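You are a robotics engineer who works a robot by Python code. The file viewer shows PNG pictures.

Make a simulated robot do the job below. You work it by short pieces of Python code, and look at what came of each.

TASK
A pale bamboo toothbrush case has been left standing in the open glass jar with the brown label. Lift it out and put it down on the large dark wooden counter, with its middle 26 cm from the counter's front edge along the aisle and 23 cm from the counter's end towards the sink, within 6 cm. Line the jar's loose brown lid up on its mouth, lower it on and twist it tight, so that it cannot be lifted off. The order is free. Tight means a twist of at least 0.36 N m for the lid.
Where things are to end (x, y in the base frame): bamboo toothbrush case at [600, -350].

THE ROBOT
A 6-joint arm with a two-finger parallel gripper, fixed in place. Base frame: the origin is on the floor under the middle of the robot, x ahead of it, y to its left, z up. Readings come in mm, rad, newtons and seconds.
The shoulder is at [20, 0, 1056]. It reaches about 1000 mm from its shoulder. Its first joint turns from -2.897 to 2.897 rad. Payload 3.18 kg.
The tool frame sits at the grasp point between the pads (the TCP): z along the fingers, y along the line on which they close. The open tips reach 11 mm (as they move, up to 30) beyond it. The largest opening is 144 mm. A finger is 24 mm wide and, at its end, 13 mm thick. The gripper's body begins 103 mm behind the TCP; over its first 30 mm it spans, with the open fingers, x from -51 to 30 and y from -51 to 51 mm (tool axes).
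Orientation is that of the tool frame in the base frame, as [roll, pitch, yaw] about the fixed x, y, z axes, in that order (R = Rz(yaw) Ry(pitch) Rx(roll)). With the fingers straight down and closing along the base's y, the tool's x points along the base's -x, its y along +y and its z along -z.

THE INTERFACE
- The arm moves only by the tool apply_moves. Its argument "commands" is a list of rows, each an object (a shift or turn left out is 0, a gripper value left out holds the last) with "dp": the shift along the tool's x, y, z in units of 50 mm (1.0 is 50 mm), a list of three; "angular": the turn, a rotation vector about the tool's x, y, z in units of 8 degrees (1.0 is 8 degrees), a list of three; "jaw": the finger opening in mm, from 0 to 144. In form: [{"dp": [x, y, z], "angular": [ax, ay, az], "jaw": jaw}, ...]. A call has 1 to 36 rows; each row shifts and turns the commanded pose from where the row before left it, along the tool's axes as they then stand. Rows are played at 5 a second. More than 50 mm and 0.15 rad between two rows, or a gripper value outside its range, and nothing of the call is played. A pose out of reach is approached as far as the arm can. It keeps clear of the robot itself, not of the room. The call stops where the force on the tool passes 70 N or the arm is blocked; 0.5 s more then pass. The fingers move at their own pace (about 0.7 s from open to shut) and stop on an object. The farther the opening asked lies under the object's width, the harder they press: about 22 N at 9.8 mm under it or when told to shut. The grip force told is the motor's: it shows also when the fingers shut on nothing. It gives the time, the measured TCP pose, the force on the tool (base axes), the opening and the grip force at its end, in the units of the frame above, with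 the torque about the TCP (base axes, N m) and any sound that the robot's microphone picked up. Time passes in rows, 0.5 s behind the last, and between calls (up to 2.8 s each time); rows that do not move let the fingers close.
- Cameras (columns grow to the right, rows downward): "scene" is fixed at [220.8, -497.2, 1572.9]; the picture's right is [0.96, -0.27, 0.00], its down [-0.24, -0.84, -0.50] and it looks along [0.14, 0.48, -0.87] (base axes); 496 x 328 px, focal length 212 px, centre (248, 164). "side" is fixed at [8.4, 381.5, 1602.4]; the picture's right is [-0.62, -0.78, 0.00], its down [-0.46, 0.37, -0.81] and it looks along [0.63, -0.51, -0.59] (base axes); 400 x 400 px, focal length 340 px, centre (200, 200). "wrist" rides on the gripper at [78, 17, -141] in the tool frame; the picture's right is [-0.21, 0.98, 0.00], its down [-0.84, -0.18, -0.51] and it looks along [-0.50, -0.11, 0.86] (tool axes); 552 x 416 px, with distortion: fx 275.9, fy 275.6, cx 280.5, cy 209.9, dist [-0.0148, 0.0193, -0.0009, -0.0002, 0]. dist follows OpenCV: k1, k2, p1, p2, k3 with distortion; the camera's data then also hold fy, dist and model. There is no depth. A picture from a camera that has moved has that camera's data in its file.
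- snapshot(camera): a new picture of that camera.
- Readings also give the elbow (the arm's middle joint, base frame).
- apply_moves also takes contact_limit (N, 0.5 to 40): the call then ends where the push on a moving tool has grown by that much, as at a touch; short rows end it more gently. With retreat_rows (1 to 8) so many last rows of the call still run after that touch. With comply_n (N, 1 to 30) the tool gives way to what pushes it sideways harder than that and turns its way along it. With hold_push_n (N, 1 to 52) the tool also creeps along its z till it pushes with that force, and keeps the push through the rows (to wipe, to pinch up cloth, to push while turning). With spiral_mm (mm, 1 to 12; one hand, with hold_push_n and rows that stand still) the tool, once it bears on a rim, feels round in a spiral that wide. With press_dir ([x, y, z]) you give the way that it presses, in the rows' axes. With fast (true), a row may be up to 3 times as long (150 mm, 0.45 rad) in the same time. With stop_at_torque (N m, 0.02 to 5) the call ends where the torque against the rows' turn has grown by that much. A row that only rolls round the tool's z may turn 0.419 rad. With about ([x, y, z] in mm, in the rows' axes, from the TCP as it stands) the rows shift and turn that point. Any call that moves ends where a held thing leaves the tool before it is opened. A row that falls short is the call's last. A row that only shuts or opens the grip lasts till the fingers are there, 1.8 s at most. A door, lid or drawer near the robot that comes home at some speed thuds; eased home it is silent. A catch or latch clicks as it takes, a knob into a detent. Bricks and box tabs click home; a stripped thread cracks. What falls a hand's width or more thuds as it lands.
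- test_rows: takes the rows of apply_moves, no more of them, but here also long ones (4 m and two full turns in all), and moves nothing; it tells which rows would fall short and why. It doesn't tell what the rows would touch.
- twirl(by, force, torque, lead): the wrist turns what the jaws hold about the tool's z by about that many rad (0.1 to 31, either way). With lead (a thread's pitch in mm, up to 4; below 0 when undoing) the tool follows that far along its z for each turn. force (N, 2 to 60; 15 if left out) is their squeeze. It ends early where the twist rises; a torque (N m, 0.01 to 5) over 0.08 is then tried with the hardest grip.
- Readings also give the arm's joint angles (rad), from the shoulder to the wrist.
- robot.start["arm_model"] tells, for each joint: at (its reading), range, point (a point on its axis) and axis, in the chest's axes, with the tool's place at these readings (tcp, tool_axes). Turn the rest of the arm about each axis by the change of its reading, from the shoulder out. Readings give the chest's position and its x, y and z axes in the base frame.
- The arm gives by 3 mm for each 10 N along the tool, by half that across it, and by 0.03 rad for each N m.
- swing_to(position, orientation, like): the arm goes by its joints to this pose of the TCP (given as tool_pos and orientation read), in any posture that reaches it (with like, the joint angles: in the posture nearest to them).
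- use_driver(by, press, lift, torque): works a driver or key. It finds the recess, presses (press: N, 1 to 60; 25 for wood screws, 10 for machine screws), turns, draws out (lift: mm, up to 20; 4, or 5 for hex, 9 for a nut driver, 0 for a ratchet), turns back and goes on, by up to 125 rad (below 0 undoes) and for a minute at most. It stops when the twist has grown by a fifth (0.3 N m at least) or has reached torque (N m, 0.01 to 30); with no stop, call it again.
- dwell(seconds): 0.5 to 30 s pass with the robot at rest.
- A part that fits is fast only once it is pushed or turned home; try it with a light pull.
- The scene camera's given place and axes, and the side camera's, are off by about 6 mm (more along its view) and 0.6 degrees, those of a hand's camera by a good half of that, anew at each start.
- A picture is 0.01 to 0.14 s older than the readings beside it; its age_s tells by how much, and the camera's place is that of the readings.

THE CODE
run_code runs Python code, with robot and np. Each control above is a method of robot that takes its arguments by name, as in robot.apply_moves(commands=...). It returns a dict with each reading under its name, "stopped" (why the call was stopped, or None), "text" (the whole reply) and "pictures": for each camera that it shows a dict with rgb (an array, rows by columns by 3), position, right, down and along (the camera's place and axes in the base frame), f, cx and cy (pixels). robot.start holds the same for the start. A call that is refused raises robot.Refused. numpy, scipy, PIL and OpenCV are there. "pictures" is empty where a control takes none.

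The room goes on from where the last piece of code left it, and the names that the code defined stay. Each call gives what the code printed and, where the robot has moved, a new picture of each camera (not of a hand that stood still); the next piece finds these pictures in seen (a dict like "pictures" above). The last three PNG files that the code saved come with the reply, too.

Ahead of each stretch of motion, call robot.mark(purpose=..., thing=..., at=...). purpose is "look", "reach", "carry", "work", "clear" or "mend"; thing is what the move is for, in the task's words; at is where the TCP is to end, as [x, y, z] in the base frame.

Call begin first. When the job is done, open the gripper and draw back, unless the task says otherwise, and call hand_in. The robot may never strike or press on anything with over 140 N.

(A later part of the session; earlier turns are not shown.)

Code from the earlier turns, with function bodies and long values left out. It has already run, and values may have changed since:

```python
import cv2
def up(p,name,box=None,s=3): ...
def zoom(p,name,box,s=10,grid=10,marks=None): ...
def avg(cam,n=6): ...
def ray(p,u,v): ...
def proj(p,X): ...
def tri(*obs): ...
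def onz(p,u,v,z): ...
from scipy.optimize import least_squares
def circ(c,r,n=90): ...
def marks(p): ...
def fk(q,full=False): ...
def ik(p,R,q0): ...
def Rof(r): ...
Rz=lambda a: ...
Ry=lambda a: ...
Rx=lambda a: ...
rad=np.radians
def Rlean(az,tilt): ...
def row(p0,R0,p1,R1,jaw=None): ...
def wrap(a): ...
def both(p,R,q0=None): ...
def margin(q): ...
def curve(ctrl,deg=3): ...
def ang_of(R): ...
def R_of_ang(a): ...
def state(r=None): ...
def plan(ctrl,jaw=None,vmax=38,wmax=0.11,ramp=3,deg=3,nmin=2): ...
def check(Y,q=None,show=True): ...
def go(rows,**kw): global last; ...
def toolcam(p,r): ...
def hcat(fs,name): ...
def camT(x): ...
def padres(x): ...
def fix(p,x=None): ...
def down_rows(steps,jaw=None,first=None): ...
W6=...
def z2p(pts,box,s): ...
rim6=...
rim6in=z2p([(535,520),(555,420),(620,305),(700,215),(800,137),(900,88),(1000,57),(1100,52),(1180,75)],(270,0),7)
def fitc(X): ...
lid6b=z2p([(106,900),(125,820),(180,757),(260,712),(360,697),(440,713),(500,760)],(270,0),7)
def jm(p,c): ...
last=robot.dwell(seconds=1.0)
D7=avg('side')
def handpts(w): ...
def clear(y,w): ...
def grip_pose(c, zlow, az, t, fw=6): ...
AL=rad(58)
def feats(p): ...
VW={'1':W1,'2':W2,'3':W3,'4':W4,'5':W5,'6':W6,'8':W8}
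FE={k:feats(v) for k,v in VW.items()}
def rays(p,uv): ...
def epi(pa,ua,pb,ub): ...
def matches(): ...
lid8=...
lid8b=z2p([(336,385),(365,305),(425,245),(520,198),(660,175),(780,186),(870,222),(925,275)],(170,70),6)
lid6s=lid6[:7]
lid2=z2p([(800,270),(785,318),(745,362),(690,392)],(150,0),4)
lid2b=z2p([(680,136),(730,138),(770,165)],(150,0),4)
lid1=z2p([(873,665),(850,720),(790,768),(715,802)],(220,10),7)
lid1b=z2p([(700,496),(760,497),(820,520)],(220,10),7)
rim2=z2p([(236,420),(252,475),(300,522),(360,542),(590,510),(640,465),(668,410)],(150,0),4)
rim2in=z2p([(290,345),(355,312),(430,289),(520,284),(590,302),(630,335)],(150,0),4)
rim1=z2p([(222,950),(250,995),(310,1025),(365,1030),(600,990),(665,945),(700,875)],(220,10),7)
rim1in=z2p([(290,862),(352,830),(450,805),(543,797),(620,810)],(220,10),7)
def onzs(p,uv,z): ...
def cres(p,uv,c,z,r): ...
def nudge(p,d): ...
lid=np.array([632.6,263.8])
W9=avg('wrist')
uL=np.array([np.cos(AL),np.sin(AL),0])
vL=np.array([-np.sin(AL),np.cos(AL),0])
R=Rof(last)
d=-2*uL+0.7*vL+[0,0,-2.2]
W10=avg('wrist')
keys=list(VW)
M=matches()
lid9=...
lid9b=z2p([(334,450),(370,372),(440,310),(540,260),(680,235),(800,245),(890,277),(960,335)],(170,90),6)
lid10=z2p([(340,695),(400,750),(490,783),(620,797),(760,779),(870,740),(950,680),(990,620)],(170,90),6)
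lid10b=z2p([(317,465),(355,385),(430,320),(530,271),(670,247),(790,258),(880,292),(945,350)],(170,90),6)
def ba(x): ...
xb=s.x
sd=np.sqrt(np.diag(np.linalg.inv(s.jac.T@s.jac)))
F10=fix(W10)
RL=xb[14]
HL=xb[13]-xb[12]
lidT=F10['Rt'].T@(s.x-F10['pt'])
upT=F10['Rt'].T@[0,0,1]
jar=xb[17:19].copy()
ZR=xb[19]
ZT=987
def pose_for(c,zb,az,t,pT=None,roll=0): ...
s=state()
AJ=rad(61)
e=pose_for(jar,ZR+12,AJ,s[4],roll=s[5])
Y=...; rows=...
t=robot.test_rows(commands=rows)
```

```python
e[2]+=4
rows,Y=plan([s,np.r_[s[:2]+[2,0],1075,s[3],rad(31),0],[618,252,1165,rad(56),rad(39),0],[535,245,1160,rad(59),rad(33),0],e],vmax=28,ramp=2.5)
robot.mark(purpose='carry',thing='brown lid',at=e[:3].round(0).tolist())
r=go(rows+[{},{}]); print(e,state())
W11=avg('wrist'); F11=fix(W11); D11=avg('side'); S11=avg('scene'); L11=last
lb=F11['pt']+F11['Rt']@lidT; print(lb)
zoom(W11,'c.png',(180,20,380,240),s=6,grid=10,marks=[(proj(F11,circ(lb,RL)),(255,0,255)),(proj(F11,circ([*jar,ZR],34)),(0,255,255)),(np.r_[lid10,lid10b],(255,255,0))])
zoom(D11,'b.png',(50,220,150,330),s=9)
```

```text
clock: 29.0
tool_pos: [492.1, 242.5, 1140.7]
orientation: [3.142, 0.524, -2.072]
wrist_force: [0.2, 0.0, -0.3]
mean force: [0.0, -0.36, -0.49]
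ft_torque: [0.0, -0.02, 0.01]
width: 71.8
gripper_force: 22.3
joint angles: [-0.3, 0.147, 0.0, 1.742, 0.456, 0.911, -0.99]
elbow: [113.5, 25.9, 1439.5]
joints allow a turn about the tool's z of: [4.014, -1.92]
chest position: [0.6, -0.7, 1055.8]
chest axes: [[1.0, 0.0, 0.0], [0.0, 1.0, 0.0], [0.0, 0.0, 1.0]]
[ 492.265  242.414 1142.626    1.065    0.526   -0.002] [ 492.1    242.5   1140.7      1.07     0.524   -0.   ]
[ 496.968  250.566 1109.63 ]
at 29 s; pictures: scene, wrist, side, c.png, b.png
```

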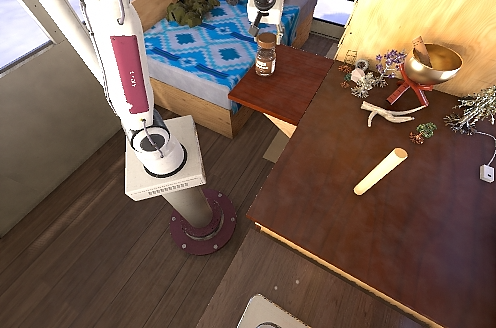

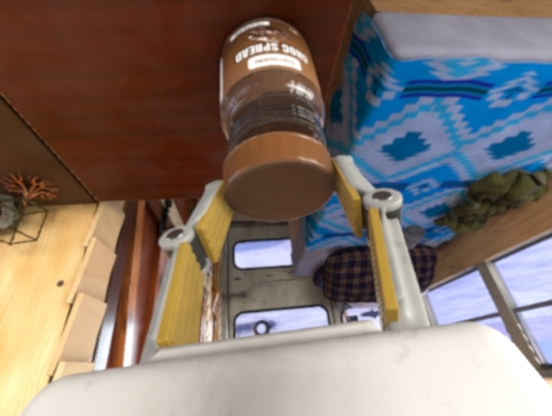

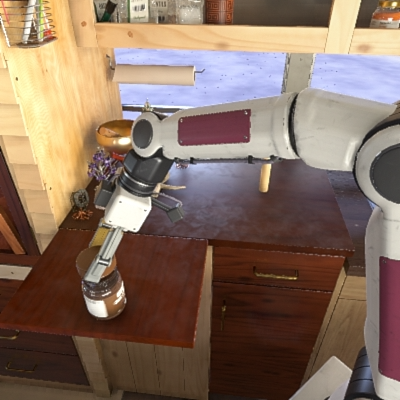

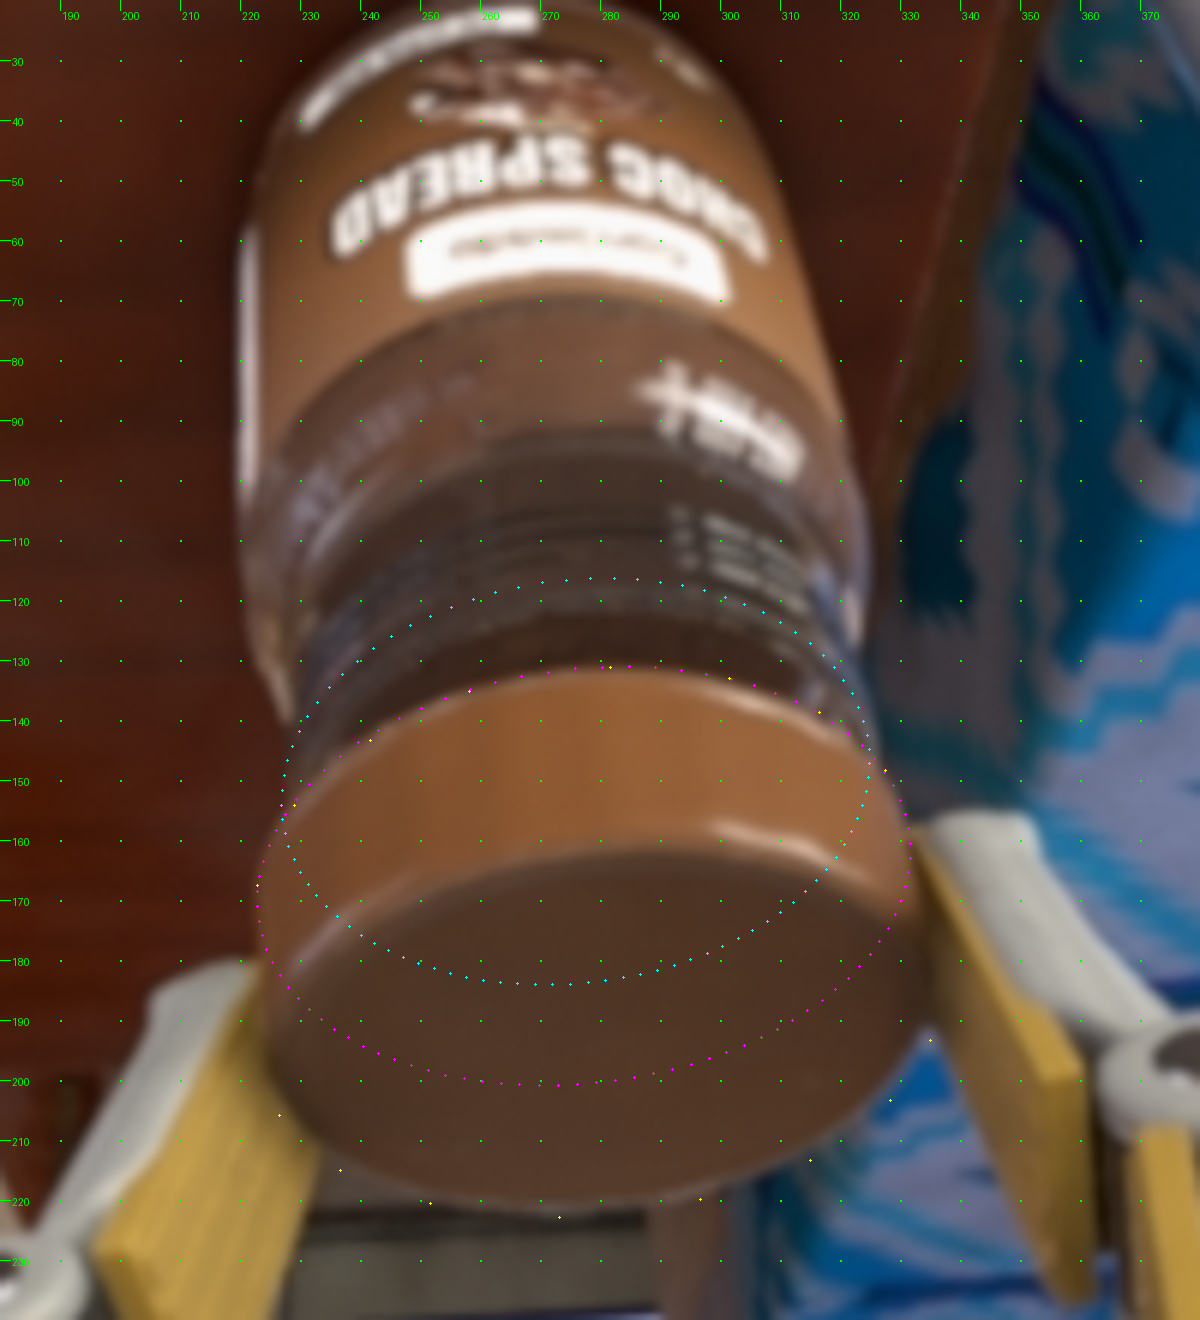

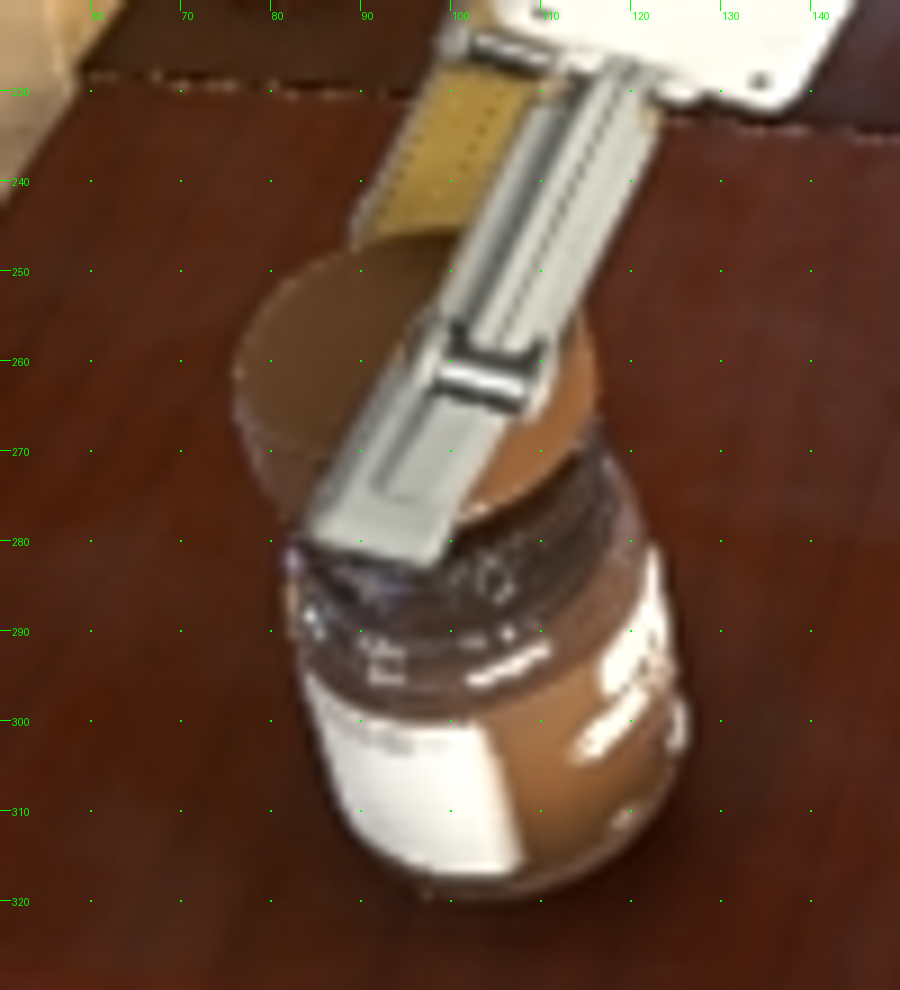

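```python
def bright(p,g=0.6):
    q=dict(p); q['rgb']=255*(np.clip(p['rgb'],0,255)/255)**g; return q
rim11in=z2p([(365,703),(420,662),(490,630),(600,612),(690,620),(770,652)],(180,20),6)
for z in(1092,1095,1098):
    s_=least_squares(lambda c:cres(F11,rim11in,c,z,31.4),jar); s6=least_squares(lambda c:np.r_[cres(fix(W6),rim6in,c[:2],z,c[2]-2.7),cres(fix(W6),rim6[:-2],c[:2],z,c[2])],[*jar,34])
    print(z,s_.x,s_.fun.std().round(2),s6.x)
# label's top edge in two views
lab11=z2p([(255,480),(300,412),(380,345),(480,304),(570,293),(680,310),(770,355),(835,425)],(180,20),6)
lab6=z2p([(360,265),(372,200),(400,100),(440,25)],(270,0),7)
for z in(1052,1056,1060,1064): print(z,fitc(onzs(F11,lab11,z)),least_squares(lambda c:cres(fix(W6),lab6,jar,z,c[0]),[40]).x)
zoom(bright(W11),'c.png',(205,80,345,190),s=10,grid=10,marks=[(proj(F11,circ([*lb[:2],z],r_)),col) for z,r_,col in((ZR,34,(0,255,255)),(1066,39.3,(0,255,0)))])
# side camera: shift it so that the held lid fits, then draw the jar on the lid's axis
lidD=z2p([(233,385),(245,335),(290,280),(350,245),(420,230)],(50,220),9); lidDb=z2p([(598,400),(583,450),(540,493),(470,523),(290,525),(262,490)],(50,220),9)
s_=least_squares(lambda d:np.r_[cres(nudge(D11,np.r_[d,0,0,0]),lidD,lb[:2],lb[2]+HL-.6,RL-.3),cres(nudge(D11,np.r_[d,0,0,0]),lidDb,lb[:2],lb[2],RL),d/30],[0,0,0]); dD=np.r_[s_.x,0,0,0]; print(dD,s_.fun)
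DD=nudge(D11,dD)
mk=[(proj(DD,circ([*lb[:2],z],r_)),col) for z,r_,col in((ZR,34,(0,255,255)),(1058,39.3,(0,255,0)),(997,39.3,(255,255,0)))]
zoom(bright(D11),'b1.png',(68,235,138,330),s=11,marks=mk+[(proj(DD,circ(lb,RL)),(255,0,255)),(proj(DD,circ(lb+[0,0,HL-.6],RL-.3)),(255,0,255))]); zoom(bright(D7),'b2.png',(68,235,138,330),s=11,marks=mk); hcat(['b1.png','b2.png'],'b.png')
```

```text
1092 [498.714 254.64 ] 0.13 [497.227 252.535  34.594]
1095 [497.223 252.5  ] 0.06 [495.783 250.465  33.949]
1098 [495.728 250.357] 0.14 [494.338 248.395  33.303]
1052 (array([498.601, 254.908,  40.944]), np.float64(0.08093377654819572)) [38.426]
1056 (array([496.592, 252.028,  39.999]), np.float64(0.0790651021495311)) [39.812]
1060 (array([494.583, 249.148,  39.054]), np.float64(0.07719642775085583)) [41.25]
1064 (array([492.574, 246.268,  38.108]), np.float64(0.07532775335218331)) [42.735]
Traceback (most recent call last):
  File "code31", line 15, in <lambda>
    s_=least_squares(lambda d:np.r_[cres(nudge(D11,np.r_[d,0,0,0]),lidD,lb[:2],lb[2]+HL-.6,RL-.3),cres(nudge(D11,np.r_[d,0,0,0]),lidDb,lb[:2],lb[2],RL),d/30],[0,0,0]); dD=np.r_[s_.x,0,0,0]; print(dD,s_.fun)
                                    ~~~~^^^^^^^^^^^^^^^^^^^^^^^^^^^^^^^^^^^^^^^^^^^^^^^^^^^^^^^^^
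  File "code24", line 38, in cres
    X=onzs(p,uv,z); v=X[:,:2]-c; Q=np.c_[c+r*v/np.linalg.norm(v,axis=1)[:,None],np.full(len(v),z)]
  File "code24", line 36, in onzs
    d=rays(p,uv); o=p['position']; return o+d*((z-o[2])/d[:,2])[:,None]
  File "code24", line 10, in rays
    K=np.array([[p['f'],0,p['cx']],[0,p['fy'],p['cy']],[0,0,1.]])
                                      ~^^^^^^
KeyError: 'fy'
at 29 s; pictures: c.png
```

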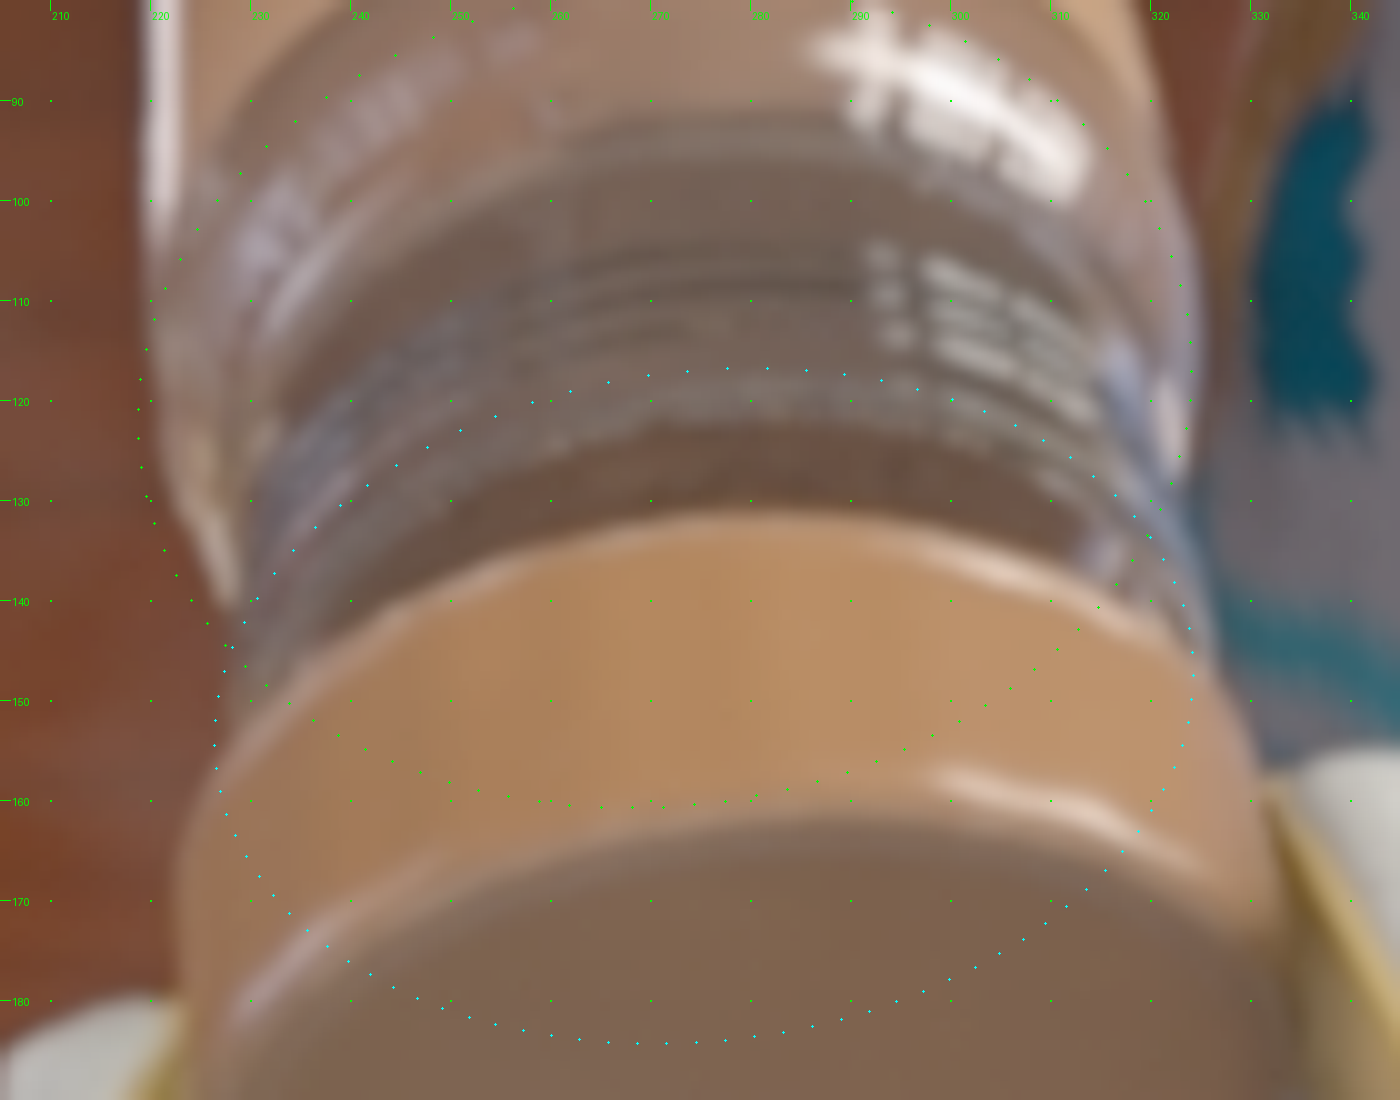

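```python
def rays(p,uv):
    K=np.array([[p['f'],0,p['cx']],[0,p.get('fy',p['f']),p['cy']],[0,0,1.]])
    xy=cv2.undistortPoints(np.array(uv,float).reshape(-1,1,2),K,np.array(p.get('dist',np.zeros(5)),float))[:,0]
    d=xy[:,:1]*p['right']+xy[:,1:]*p['down']+p['along']; return d/np.linalg.norm(d,axis=1)[:,None]
lidDb=lidDb[[0,1,2,3,5]]
s_=least_squares(lambda d:np.r_[cres(nudge(D11,np.r_[d,0,0,0]),lidD,lb[:2],lb[2]+HL-.6,RL-.3),cres(nudge(D11,np.r_[d,0,0,0]),lidDb,lb[:2],lb[2],RL),d/30],[0,0,0]); dD=np.r_[s_.x,0,0,0]; print(dD,s_.fun)
DD=nudge(D11,dD); cj=np.array([496.6,251.8])
mk=[(proj(DD,circ([*cj,z],r_)),col) for z,r_,col in((1096,34,(0,255,255)),(1056,40,(0,255,0)),(997,40,(255,255,0)))]
zoom(bright(D11),'b1.png',(68,235,138,330),s=11,marks=mk+[(proj(DD,circ(lb,RL)),(255,0,255)),(proj(DD,circ(lb+[0,0,HL-.6],RL-.3)),(255,0,255))]); zoom(bright(D7),'b2.png',(68,235,138,330),s=11,marks=mk); hcat(['b1.png','b2.png'],'b.png')
```

```text
[ 9.298 -0.445 -6.965  0.     0.     0.   ] [ 0.04   0.04  -0.172 -0.217  0.172  0.163 -0.437 -0.319  0.439 -0.171  0.31  -0.015 -0.232]
at 29 s; pictures: b.png
```

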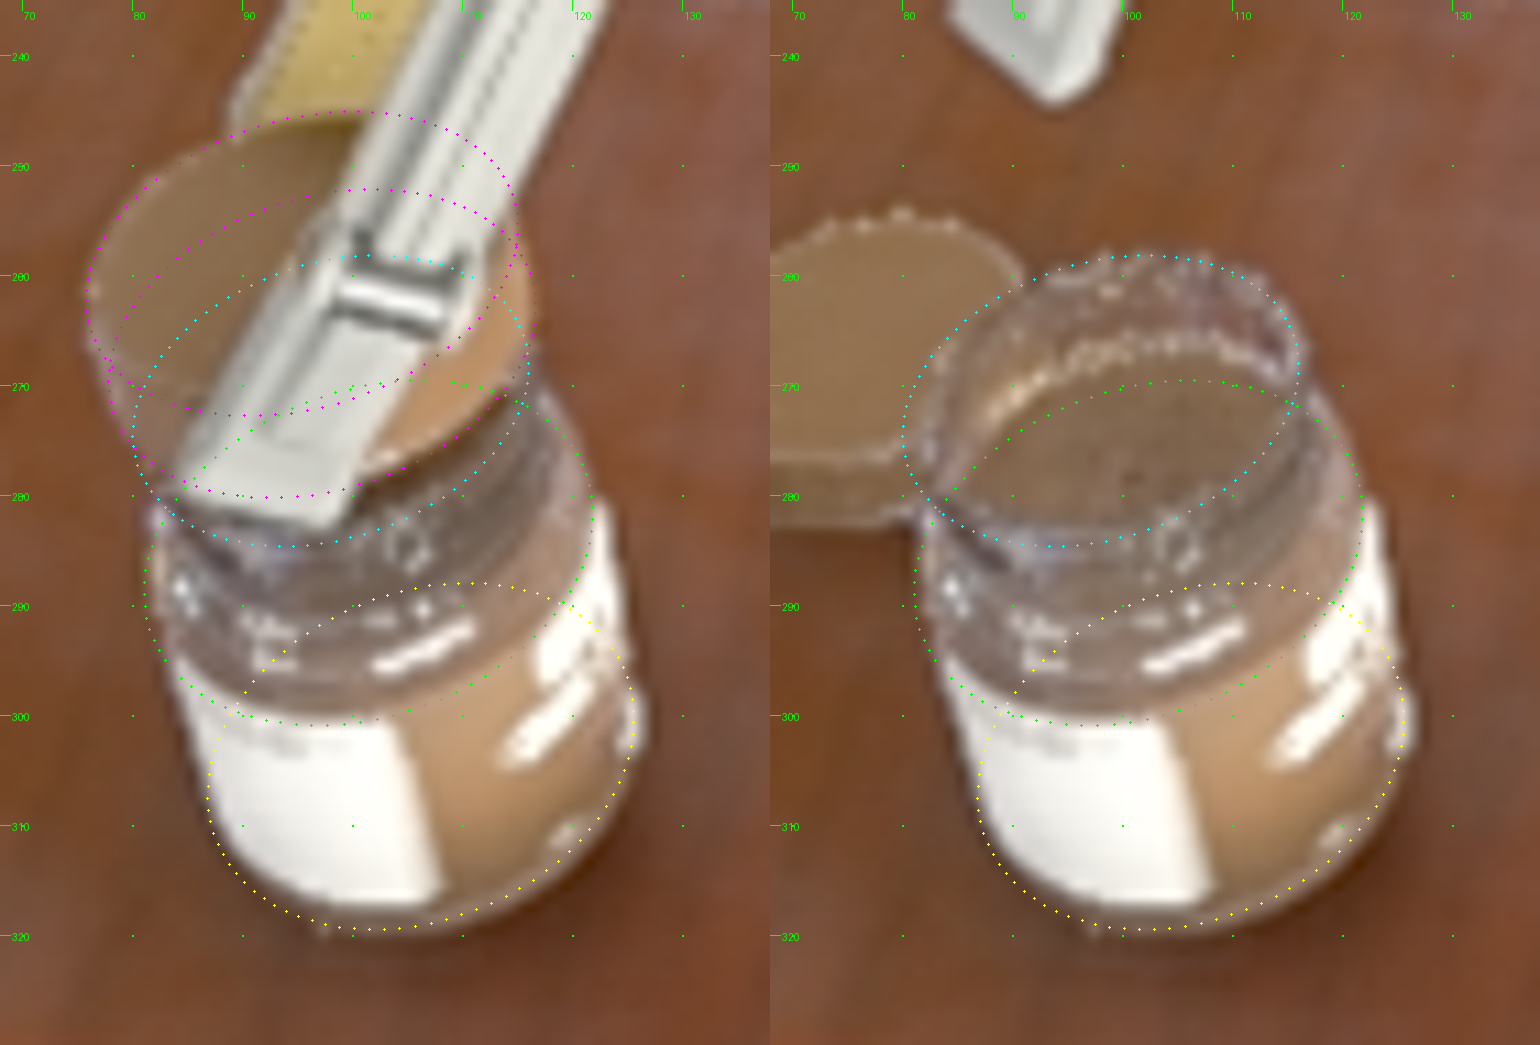

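```python
jar=np.array([496.1,251.0]); ZR=1097
robot.mark(purpose='carry',thing='brown lid',at=[491,243,1116])
r=go(down_rows([4,4]+[2]*12,first=jar-lb[:2]),contact_limit=3.5); print(state())
def look(name='c.png'):
    global W,F,D,S
    W=avg('wrist',4); F=fix(W); D=avg('side',4); S=avg('scene',2)
    lb=F['pt']+F['Rt']@lidT; print('lid bottom by hand',lb)
    zoom(bright(W,.7),name,(180,20,380,240),s=5,grid=10,marks=[(np.r_[lid10,lid10b],(255,255,0))])
    zoom(bright(D,.7),'b1.png',(55,225,145,330),s=7); zoom(bright(S,.7),'b2.png',(235,15,300,85),s=10.5); hcat(['b1.png','b2.png'],'b.png')
look(); W12,D12,S12=W,D,S
```

```text
clock: 31.0
tool_pos: [491.1, 241.7, 1127.1]
orientation: [-3.14, 0.523, -2.07]
wrist_force: [0.3, -0.5, 1.5]
ft_torque: [0.01, 0.04, 0.02]
width: 71.8
gripper_force: 21.9
joint angles: [-0.3, 0.154, 0.0, 1.77, 0.466, 0.881, -1.009]
elbow: [112.2, 27.8, 1439.8]
joints allow a turn about the tool's z of: [4.014, -1.92]
chest position: [0.6, -0.7, 1055.8]
chest axes: [[1.0, 0.0, 0.0], [0.0, 1.0, 0.0], [0.0, 0.0, 1.0]]
stopped in row 7: the force on the tool changed by as much as was asked; the commanded pose now lies on the row's line, as far along as the tool got
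[ 491.1    241.7   1127.1      1.072    0.523   -0.002]
lid bottom by hand [ 494.987  250.435 1096.543]
at 31 s; pictures: scene, wrist, side, c.png, b.png
```

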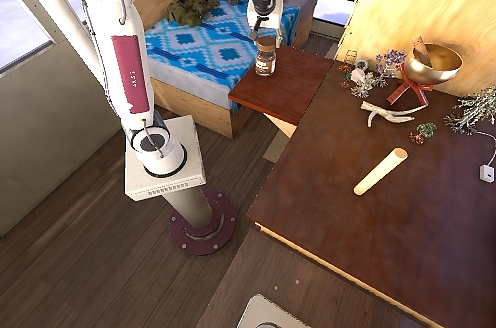

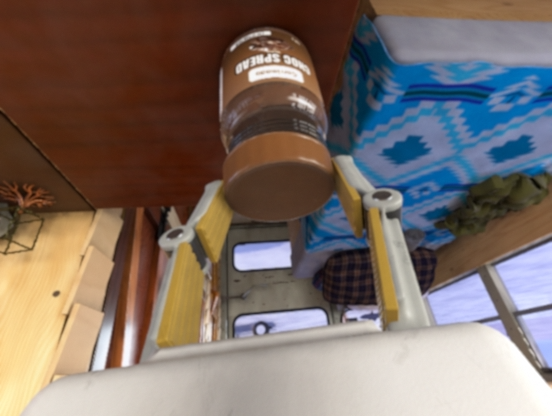

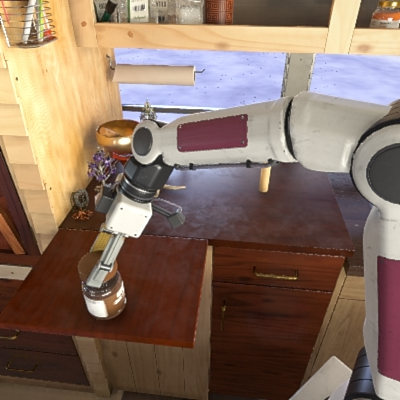

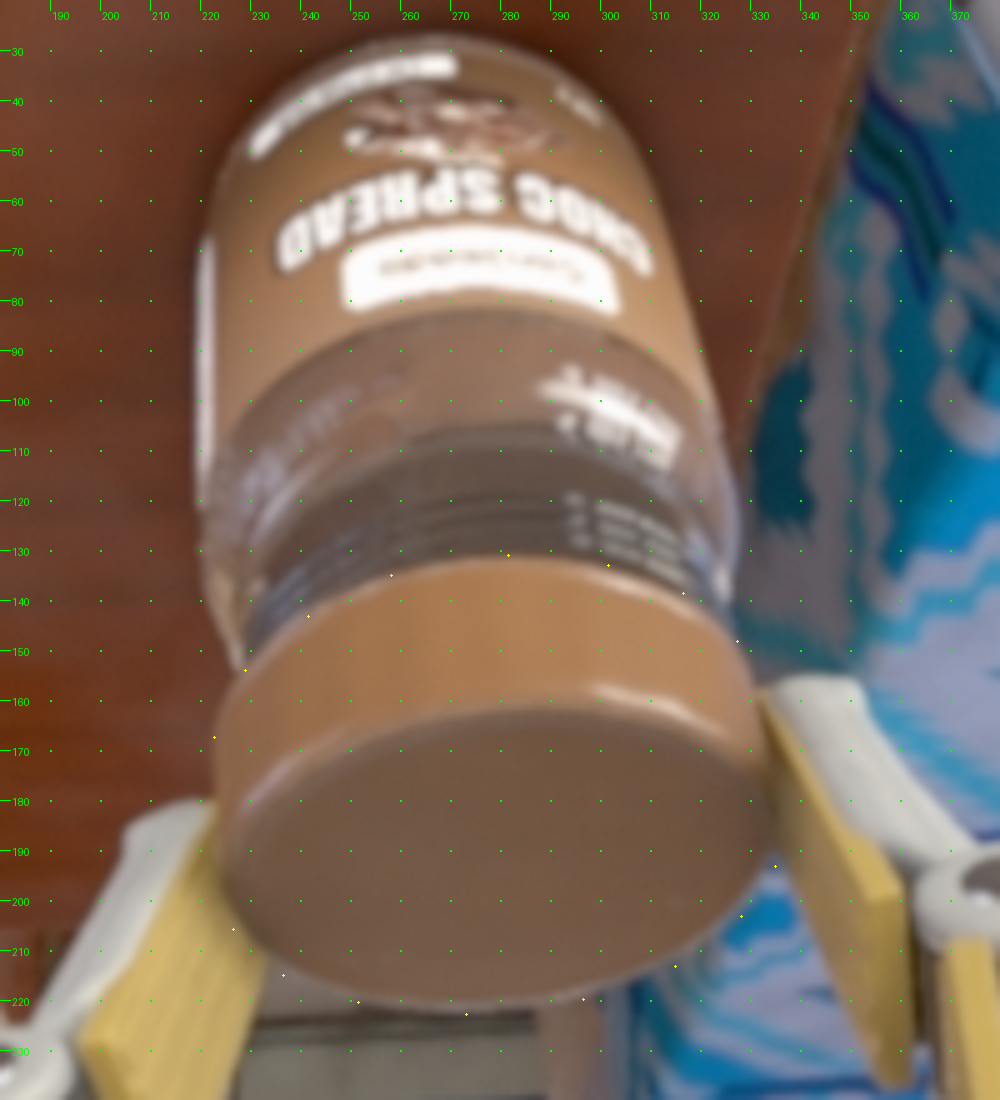

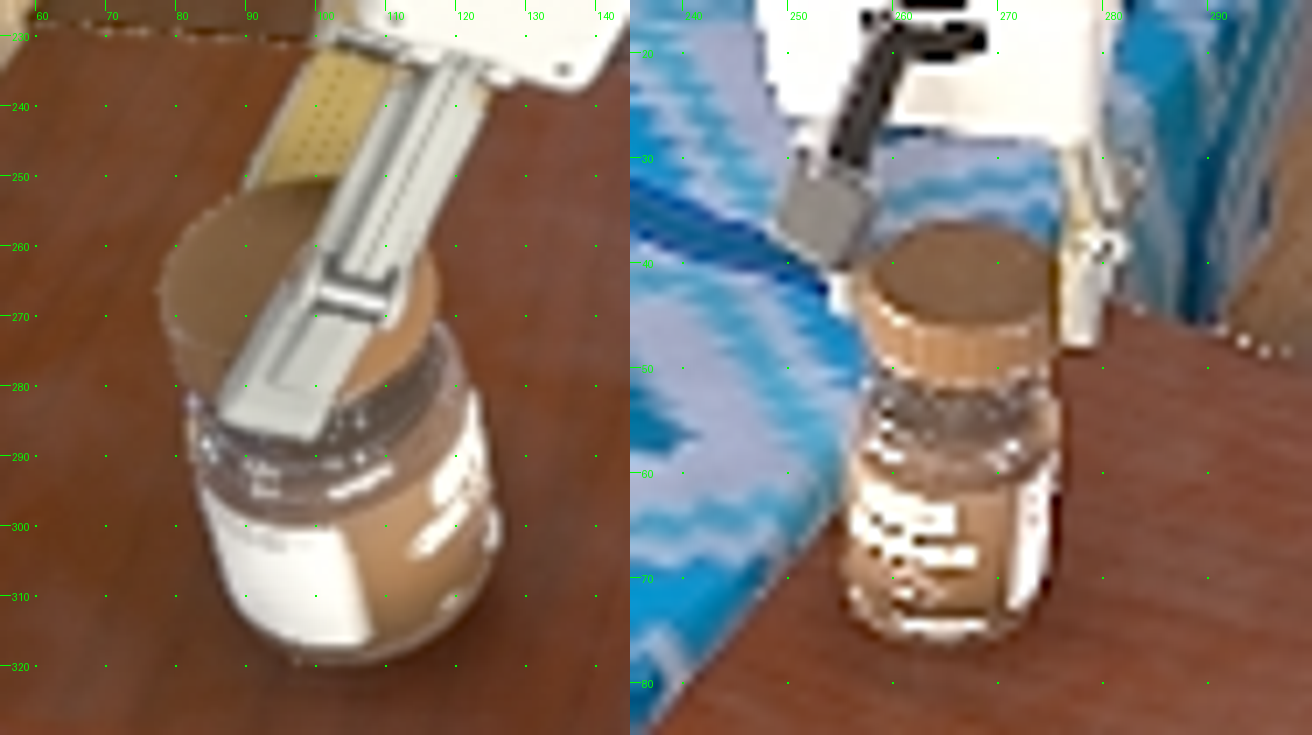

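```python
from scipy.ndimage import map_coordinates, gaussian_filter
def edge_fit(p,c,z,r,angs,chan,sign,span=4):
    # sub-pixel edge points near a projected circle
    img=gaussian_filter(np.asarray(p['rgb'],float)@np.array(chan),0.5); out=[]
    for a in angs:
        n=np.array([np.cos(a),np.sin(a),0]); X=np.r_[c,z]+r*n; u=proj(p,X)[0]
        t=proj(p,X+0.1*np.array([-n[1],n[0],0]))[0]-u; t/=np.linalg.norm(t); m=np.array([t[1],-t[0]])
        if m@(proj(p,X+n)[0]-u)<0: m=-m
        k=np.arange(-span,span+.01,.1); prof=np.mean([map_coordinates(img,((u+j*t)+k[:,None]*m-.5).T[::-1],order=3) for j in(-1,0,1)],0)
        out.append(u+k[np.argmax(sign*np.gradient(prof))]*m)
    return np.array(out)
def label_pts(Fp,c,z=1056.5,r=39.9):
    a0=np.arctan2(*(Fp['position'][:2]-c)[::-1]); return edge_fit(Fp,c,z,r,a0+rad(np.arange(-56,57,8)),[1,0,-1],1)
uJ=np.array([np.cos(AJ),np.sin(AJ)]); vJ=np.array([-uJ[1],uJ[0]])
for Fp in(F11,F):
    pts=label_pts(Fp,jar); l=Fp['pt']+Fp['Rt']@lidT
    for z in(1055,1056.5,1058):
        c,sd_=fitc(onzs(Fp,pts,z)); print(z,c,sd_.round(2),'jar-lid u,v',((c[:2]-l[:2])@uJ).round(2),((c[:2]-l[:2])@vJ).round(2))
l=F['pt']+F['Rt']@lidT
zoom(bright(W),'c.png',(205,70,345,190),s=10,grid=10,marks=[(pts,(255,0,0))]+[(proj(F,circ([*l[:2],z],r_)),col) for z,r_,col in((1090,34,(0,255,255)),(1056.5,39.9,(0,255,0)),(l[2],RL,(255,0,255)))])
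```

```text
1055 [499.063 254.615  42.744] 0.68 jar-lid u,v 4.56 0.13
1056.5 [498.293 253.519  42.368] 0.68 jar-lid u,v 3.22 0.27
1058 [497.522 252.422  41.991] 0.67 jar-lid u,v 1.89 0.42
1055 [495.414 250.568  38.897] 1.15 jar-lid u,v 0.32 -0.31
1056.5 [494.598 249.419  38.526] 1.14 jar-lid u,v -1.08 -0.15
1058 [493.782 248.271  38.155] 1.13 jar-lid u,v -2.48 0.0
at 31 s; pictures: c.png
```

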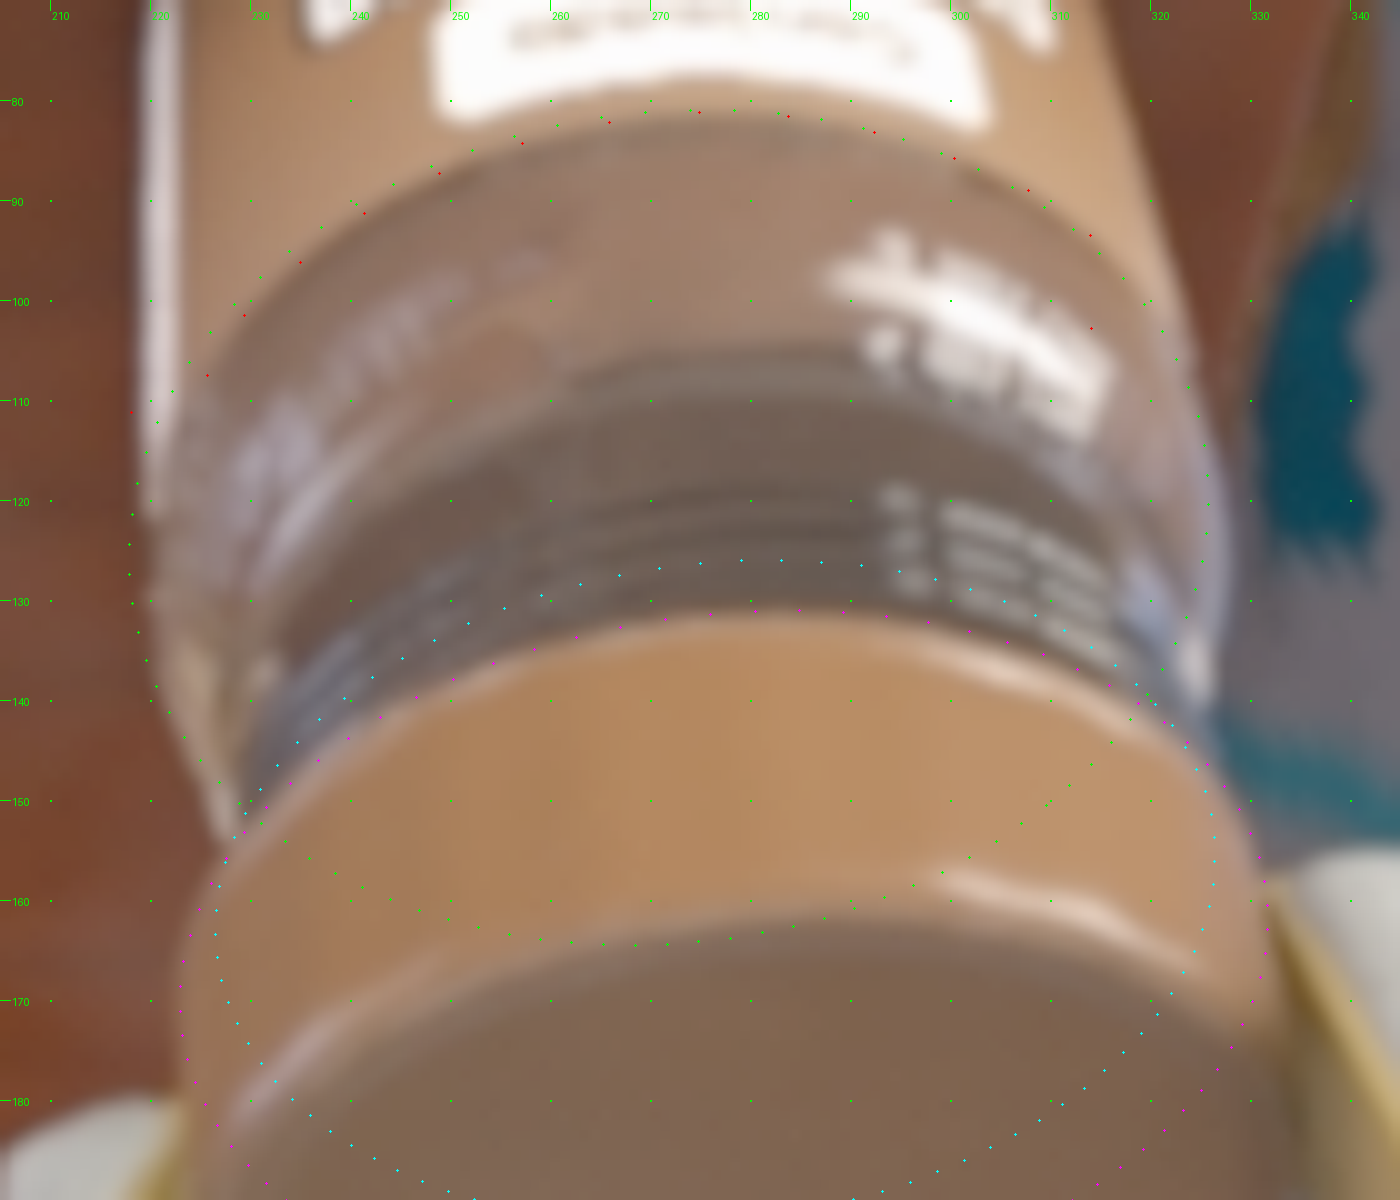

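```python
R=Rof(last); dn=(R.T@[0,0,-1.]).tolist(); d=np.r_[1.3*uJ+1.1*vJ,0]
robot.mark(purpose='carry',thing='brown lid',at=[491,243,1114])
r=go([{'dp':(R.T@d/50/3).tolist()}]*3+[{}]*6,hold_push_n=4,press_dir=dn); print(state())
look()
```

```text
clock: 32.9
tool_pos: [491.0, 244.5, 1129.0]
orientation: [3.141, 0.523, -2.07]
wrist_force: [1.8, -0.9, 3.3]
mean force: [0.25, -1.62, 4.29]
ft_torque: [-0.03, 0.09, 0.03]
width: 71.8
gripper_force: 22.1
joint angles: [-0.304, 0.155, 0.0, 1.766, 0.464, 0.881, -1.005]
elbow: [115.4, 29.9, 1439.1]
joints allow a turn about the tool's z of: [4.014, -1.92]
chest position: [0.5, -0.7, 1055.8]
chest axes: [[1.0, 0.0, 0.0001], [0.0, 1.0, 0.0001], [-0.0001, -0.0001, 1.0]]
[ 491.     244.5   1129.       1.072    0.523    0.001]
lid bottom by hand [ 495.976  251.42  1096.16 ]
at 33 s; pictures: scene, wrist, side, c.png, b.png
```

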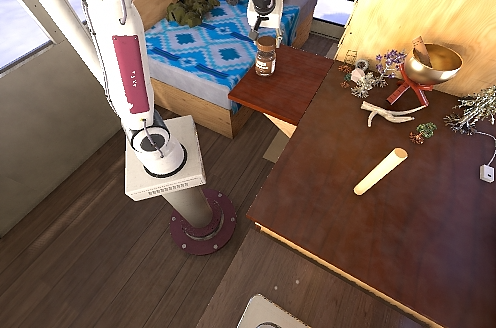

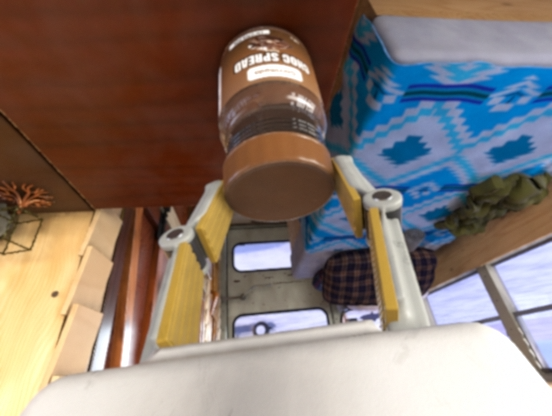

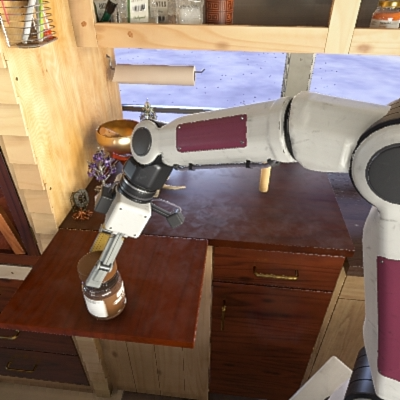

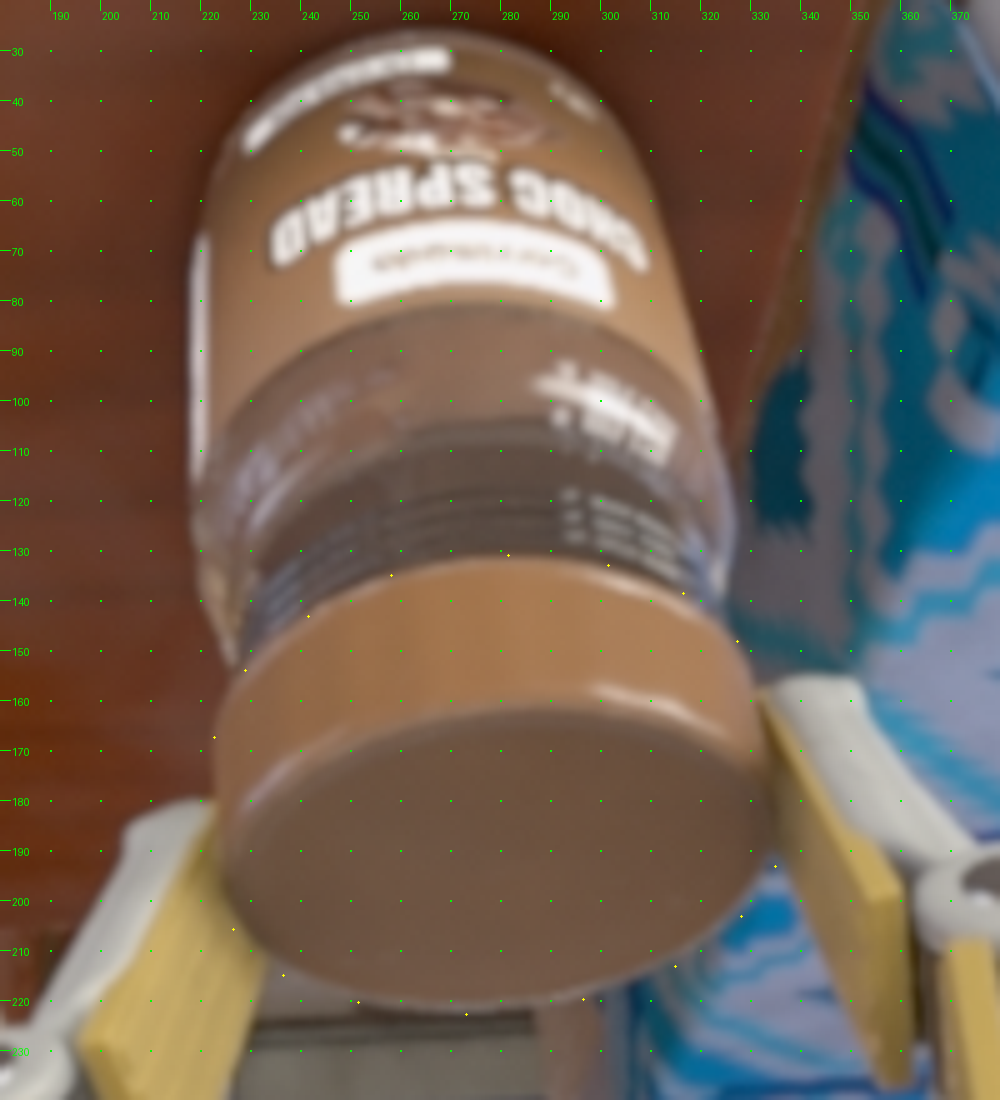

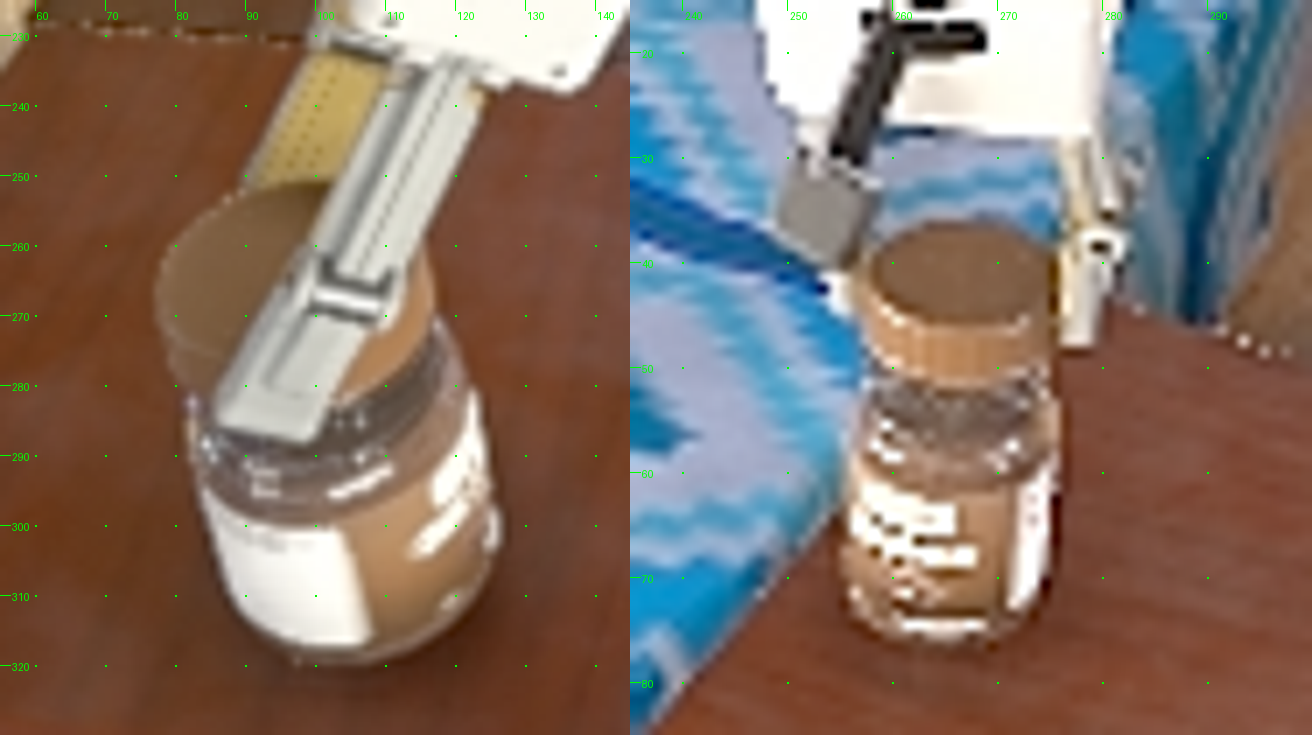

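```python
W13,D13,S13=W,D,S
R=Rof(last); dn=(R.T@[0,0,-1.]).tolist()
robot.mark(purpose='work',thing='brown lid',at=[491,243,1114])
r=go([{}]*3,hold_push_n=8,press_dir=dn,spiral_mm=3); print(state())
look()
```

```text
clock: 47.0
tool_pos: [491.1, 243.0, 1113.7]
orientation: [-3.136, 0.558, -2.058]
wrist_force: [0.1, 0.0, 0.0]
mean force: [-0.25, -0.49, 7.31]
ft_torque: [0.03, -0.05, 0.03]
width: 71.8
gripper_force: 21.7
joint angles: [-0.286, 0.15, 0.0, 1.831, 0.536, 0.822, -1.098]
elbow: [111.7, 25.2, 1440.7]
joints allow a turn about the tool's z of: [4.014, -1.92]
the tool went since the first touch: [-1.1, -2.2, -13.7]
chest position: [0.6, -0.7, 1055.8]
chest axes: [[1.0, 0.0, 0.0], [0.0, 1.0, 0.0], [0.0, 0.0, 1.0]]
stopped in row 3: it sank and bears again, or is held from two sides; the commanded pose is now the measured one
[ 491.1    243.    1113.7      1.084    0.558   -0.006]
lid bottom by hand [ 495.101  250.059 1083.293]
at 47 s; pictures: scene, wrist, side, c.png, b.png
```

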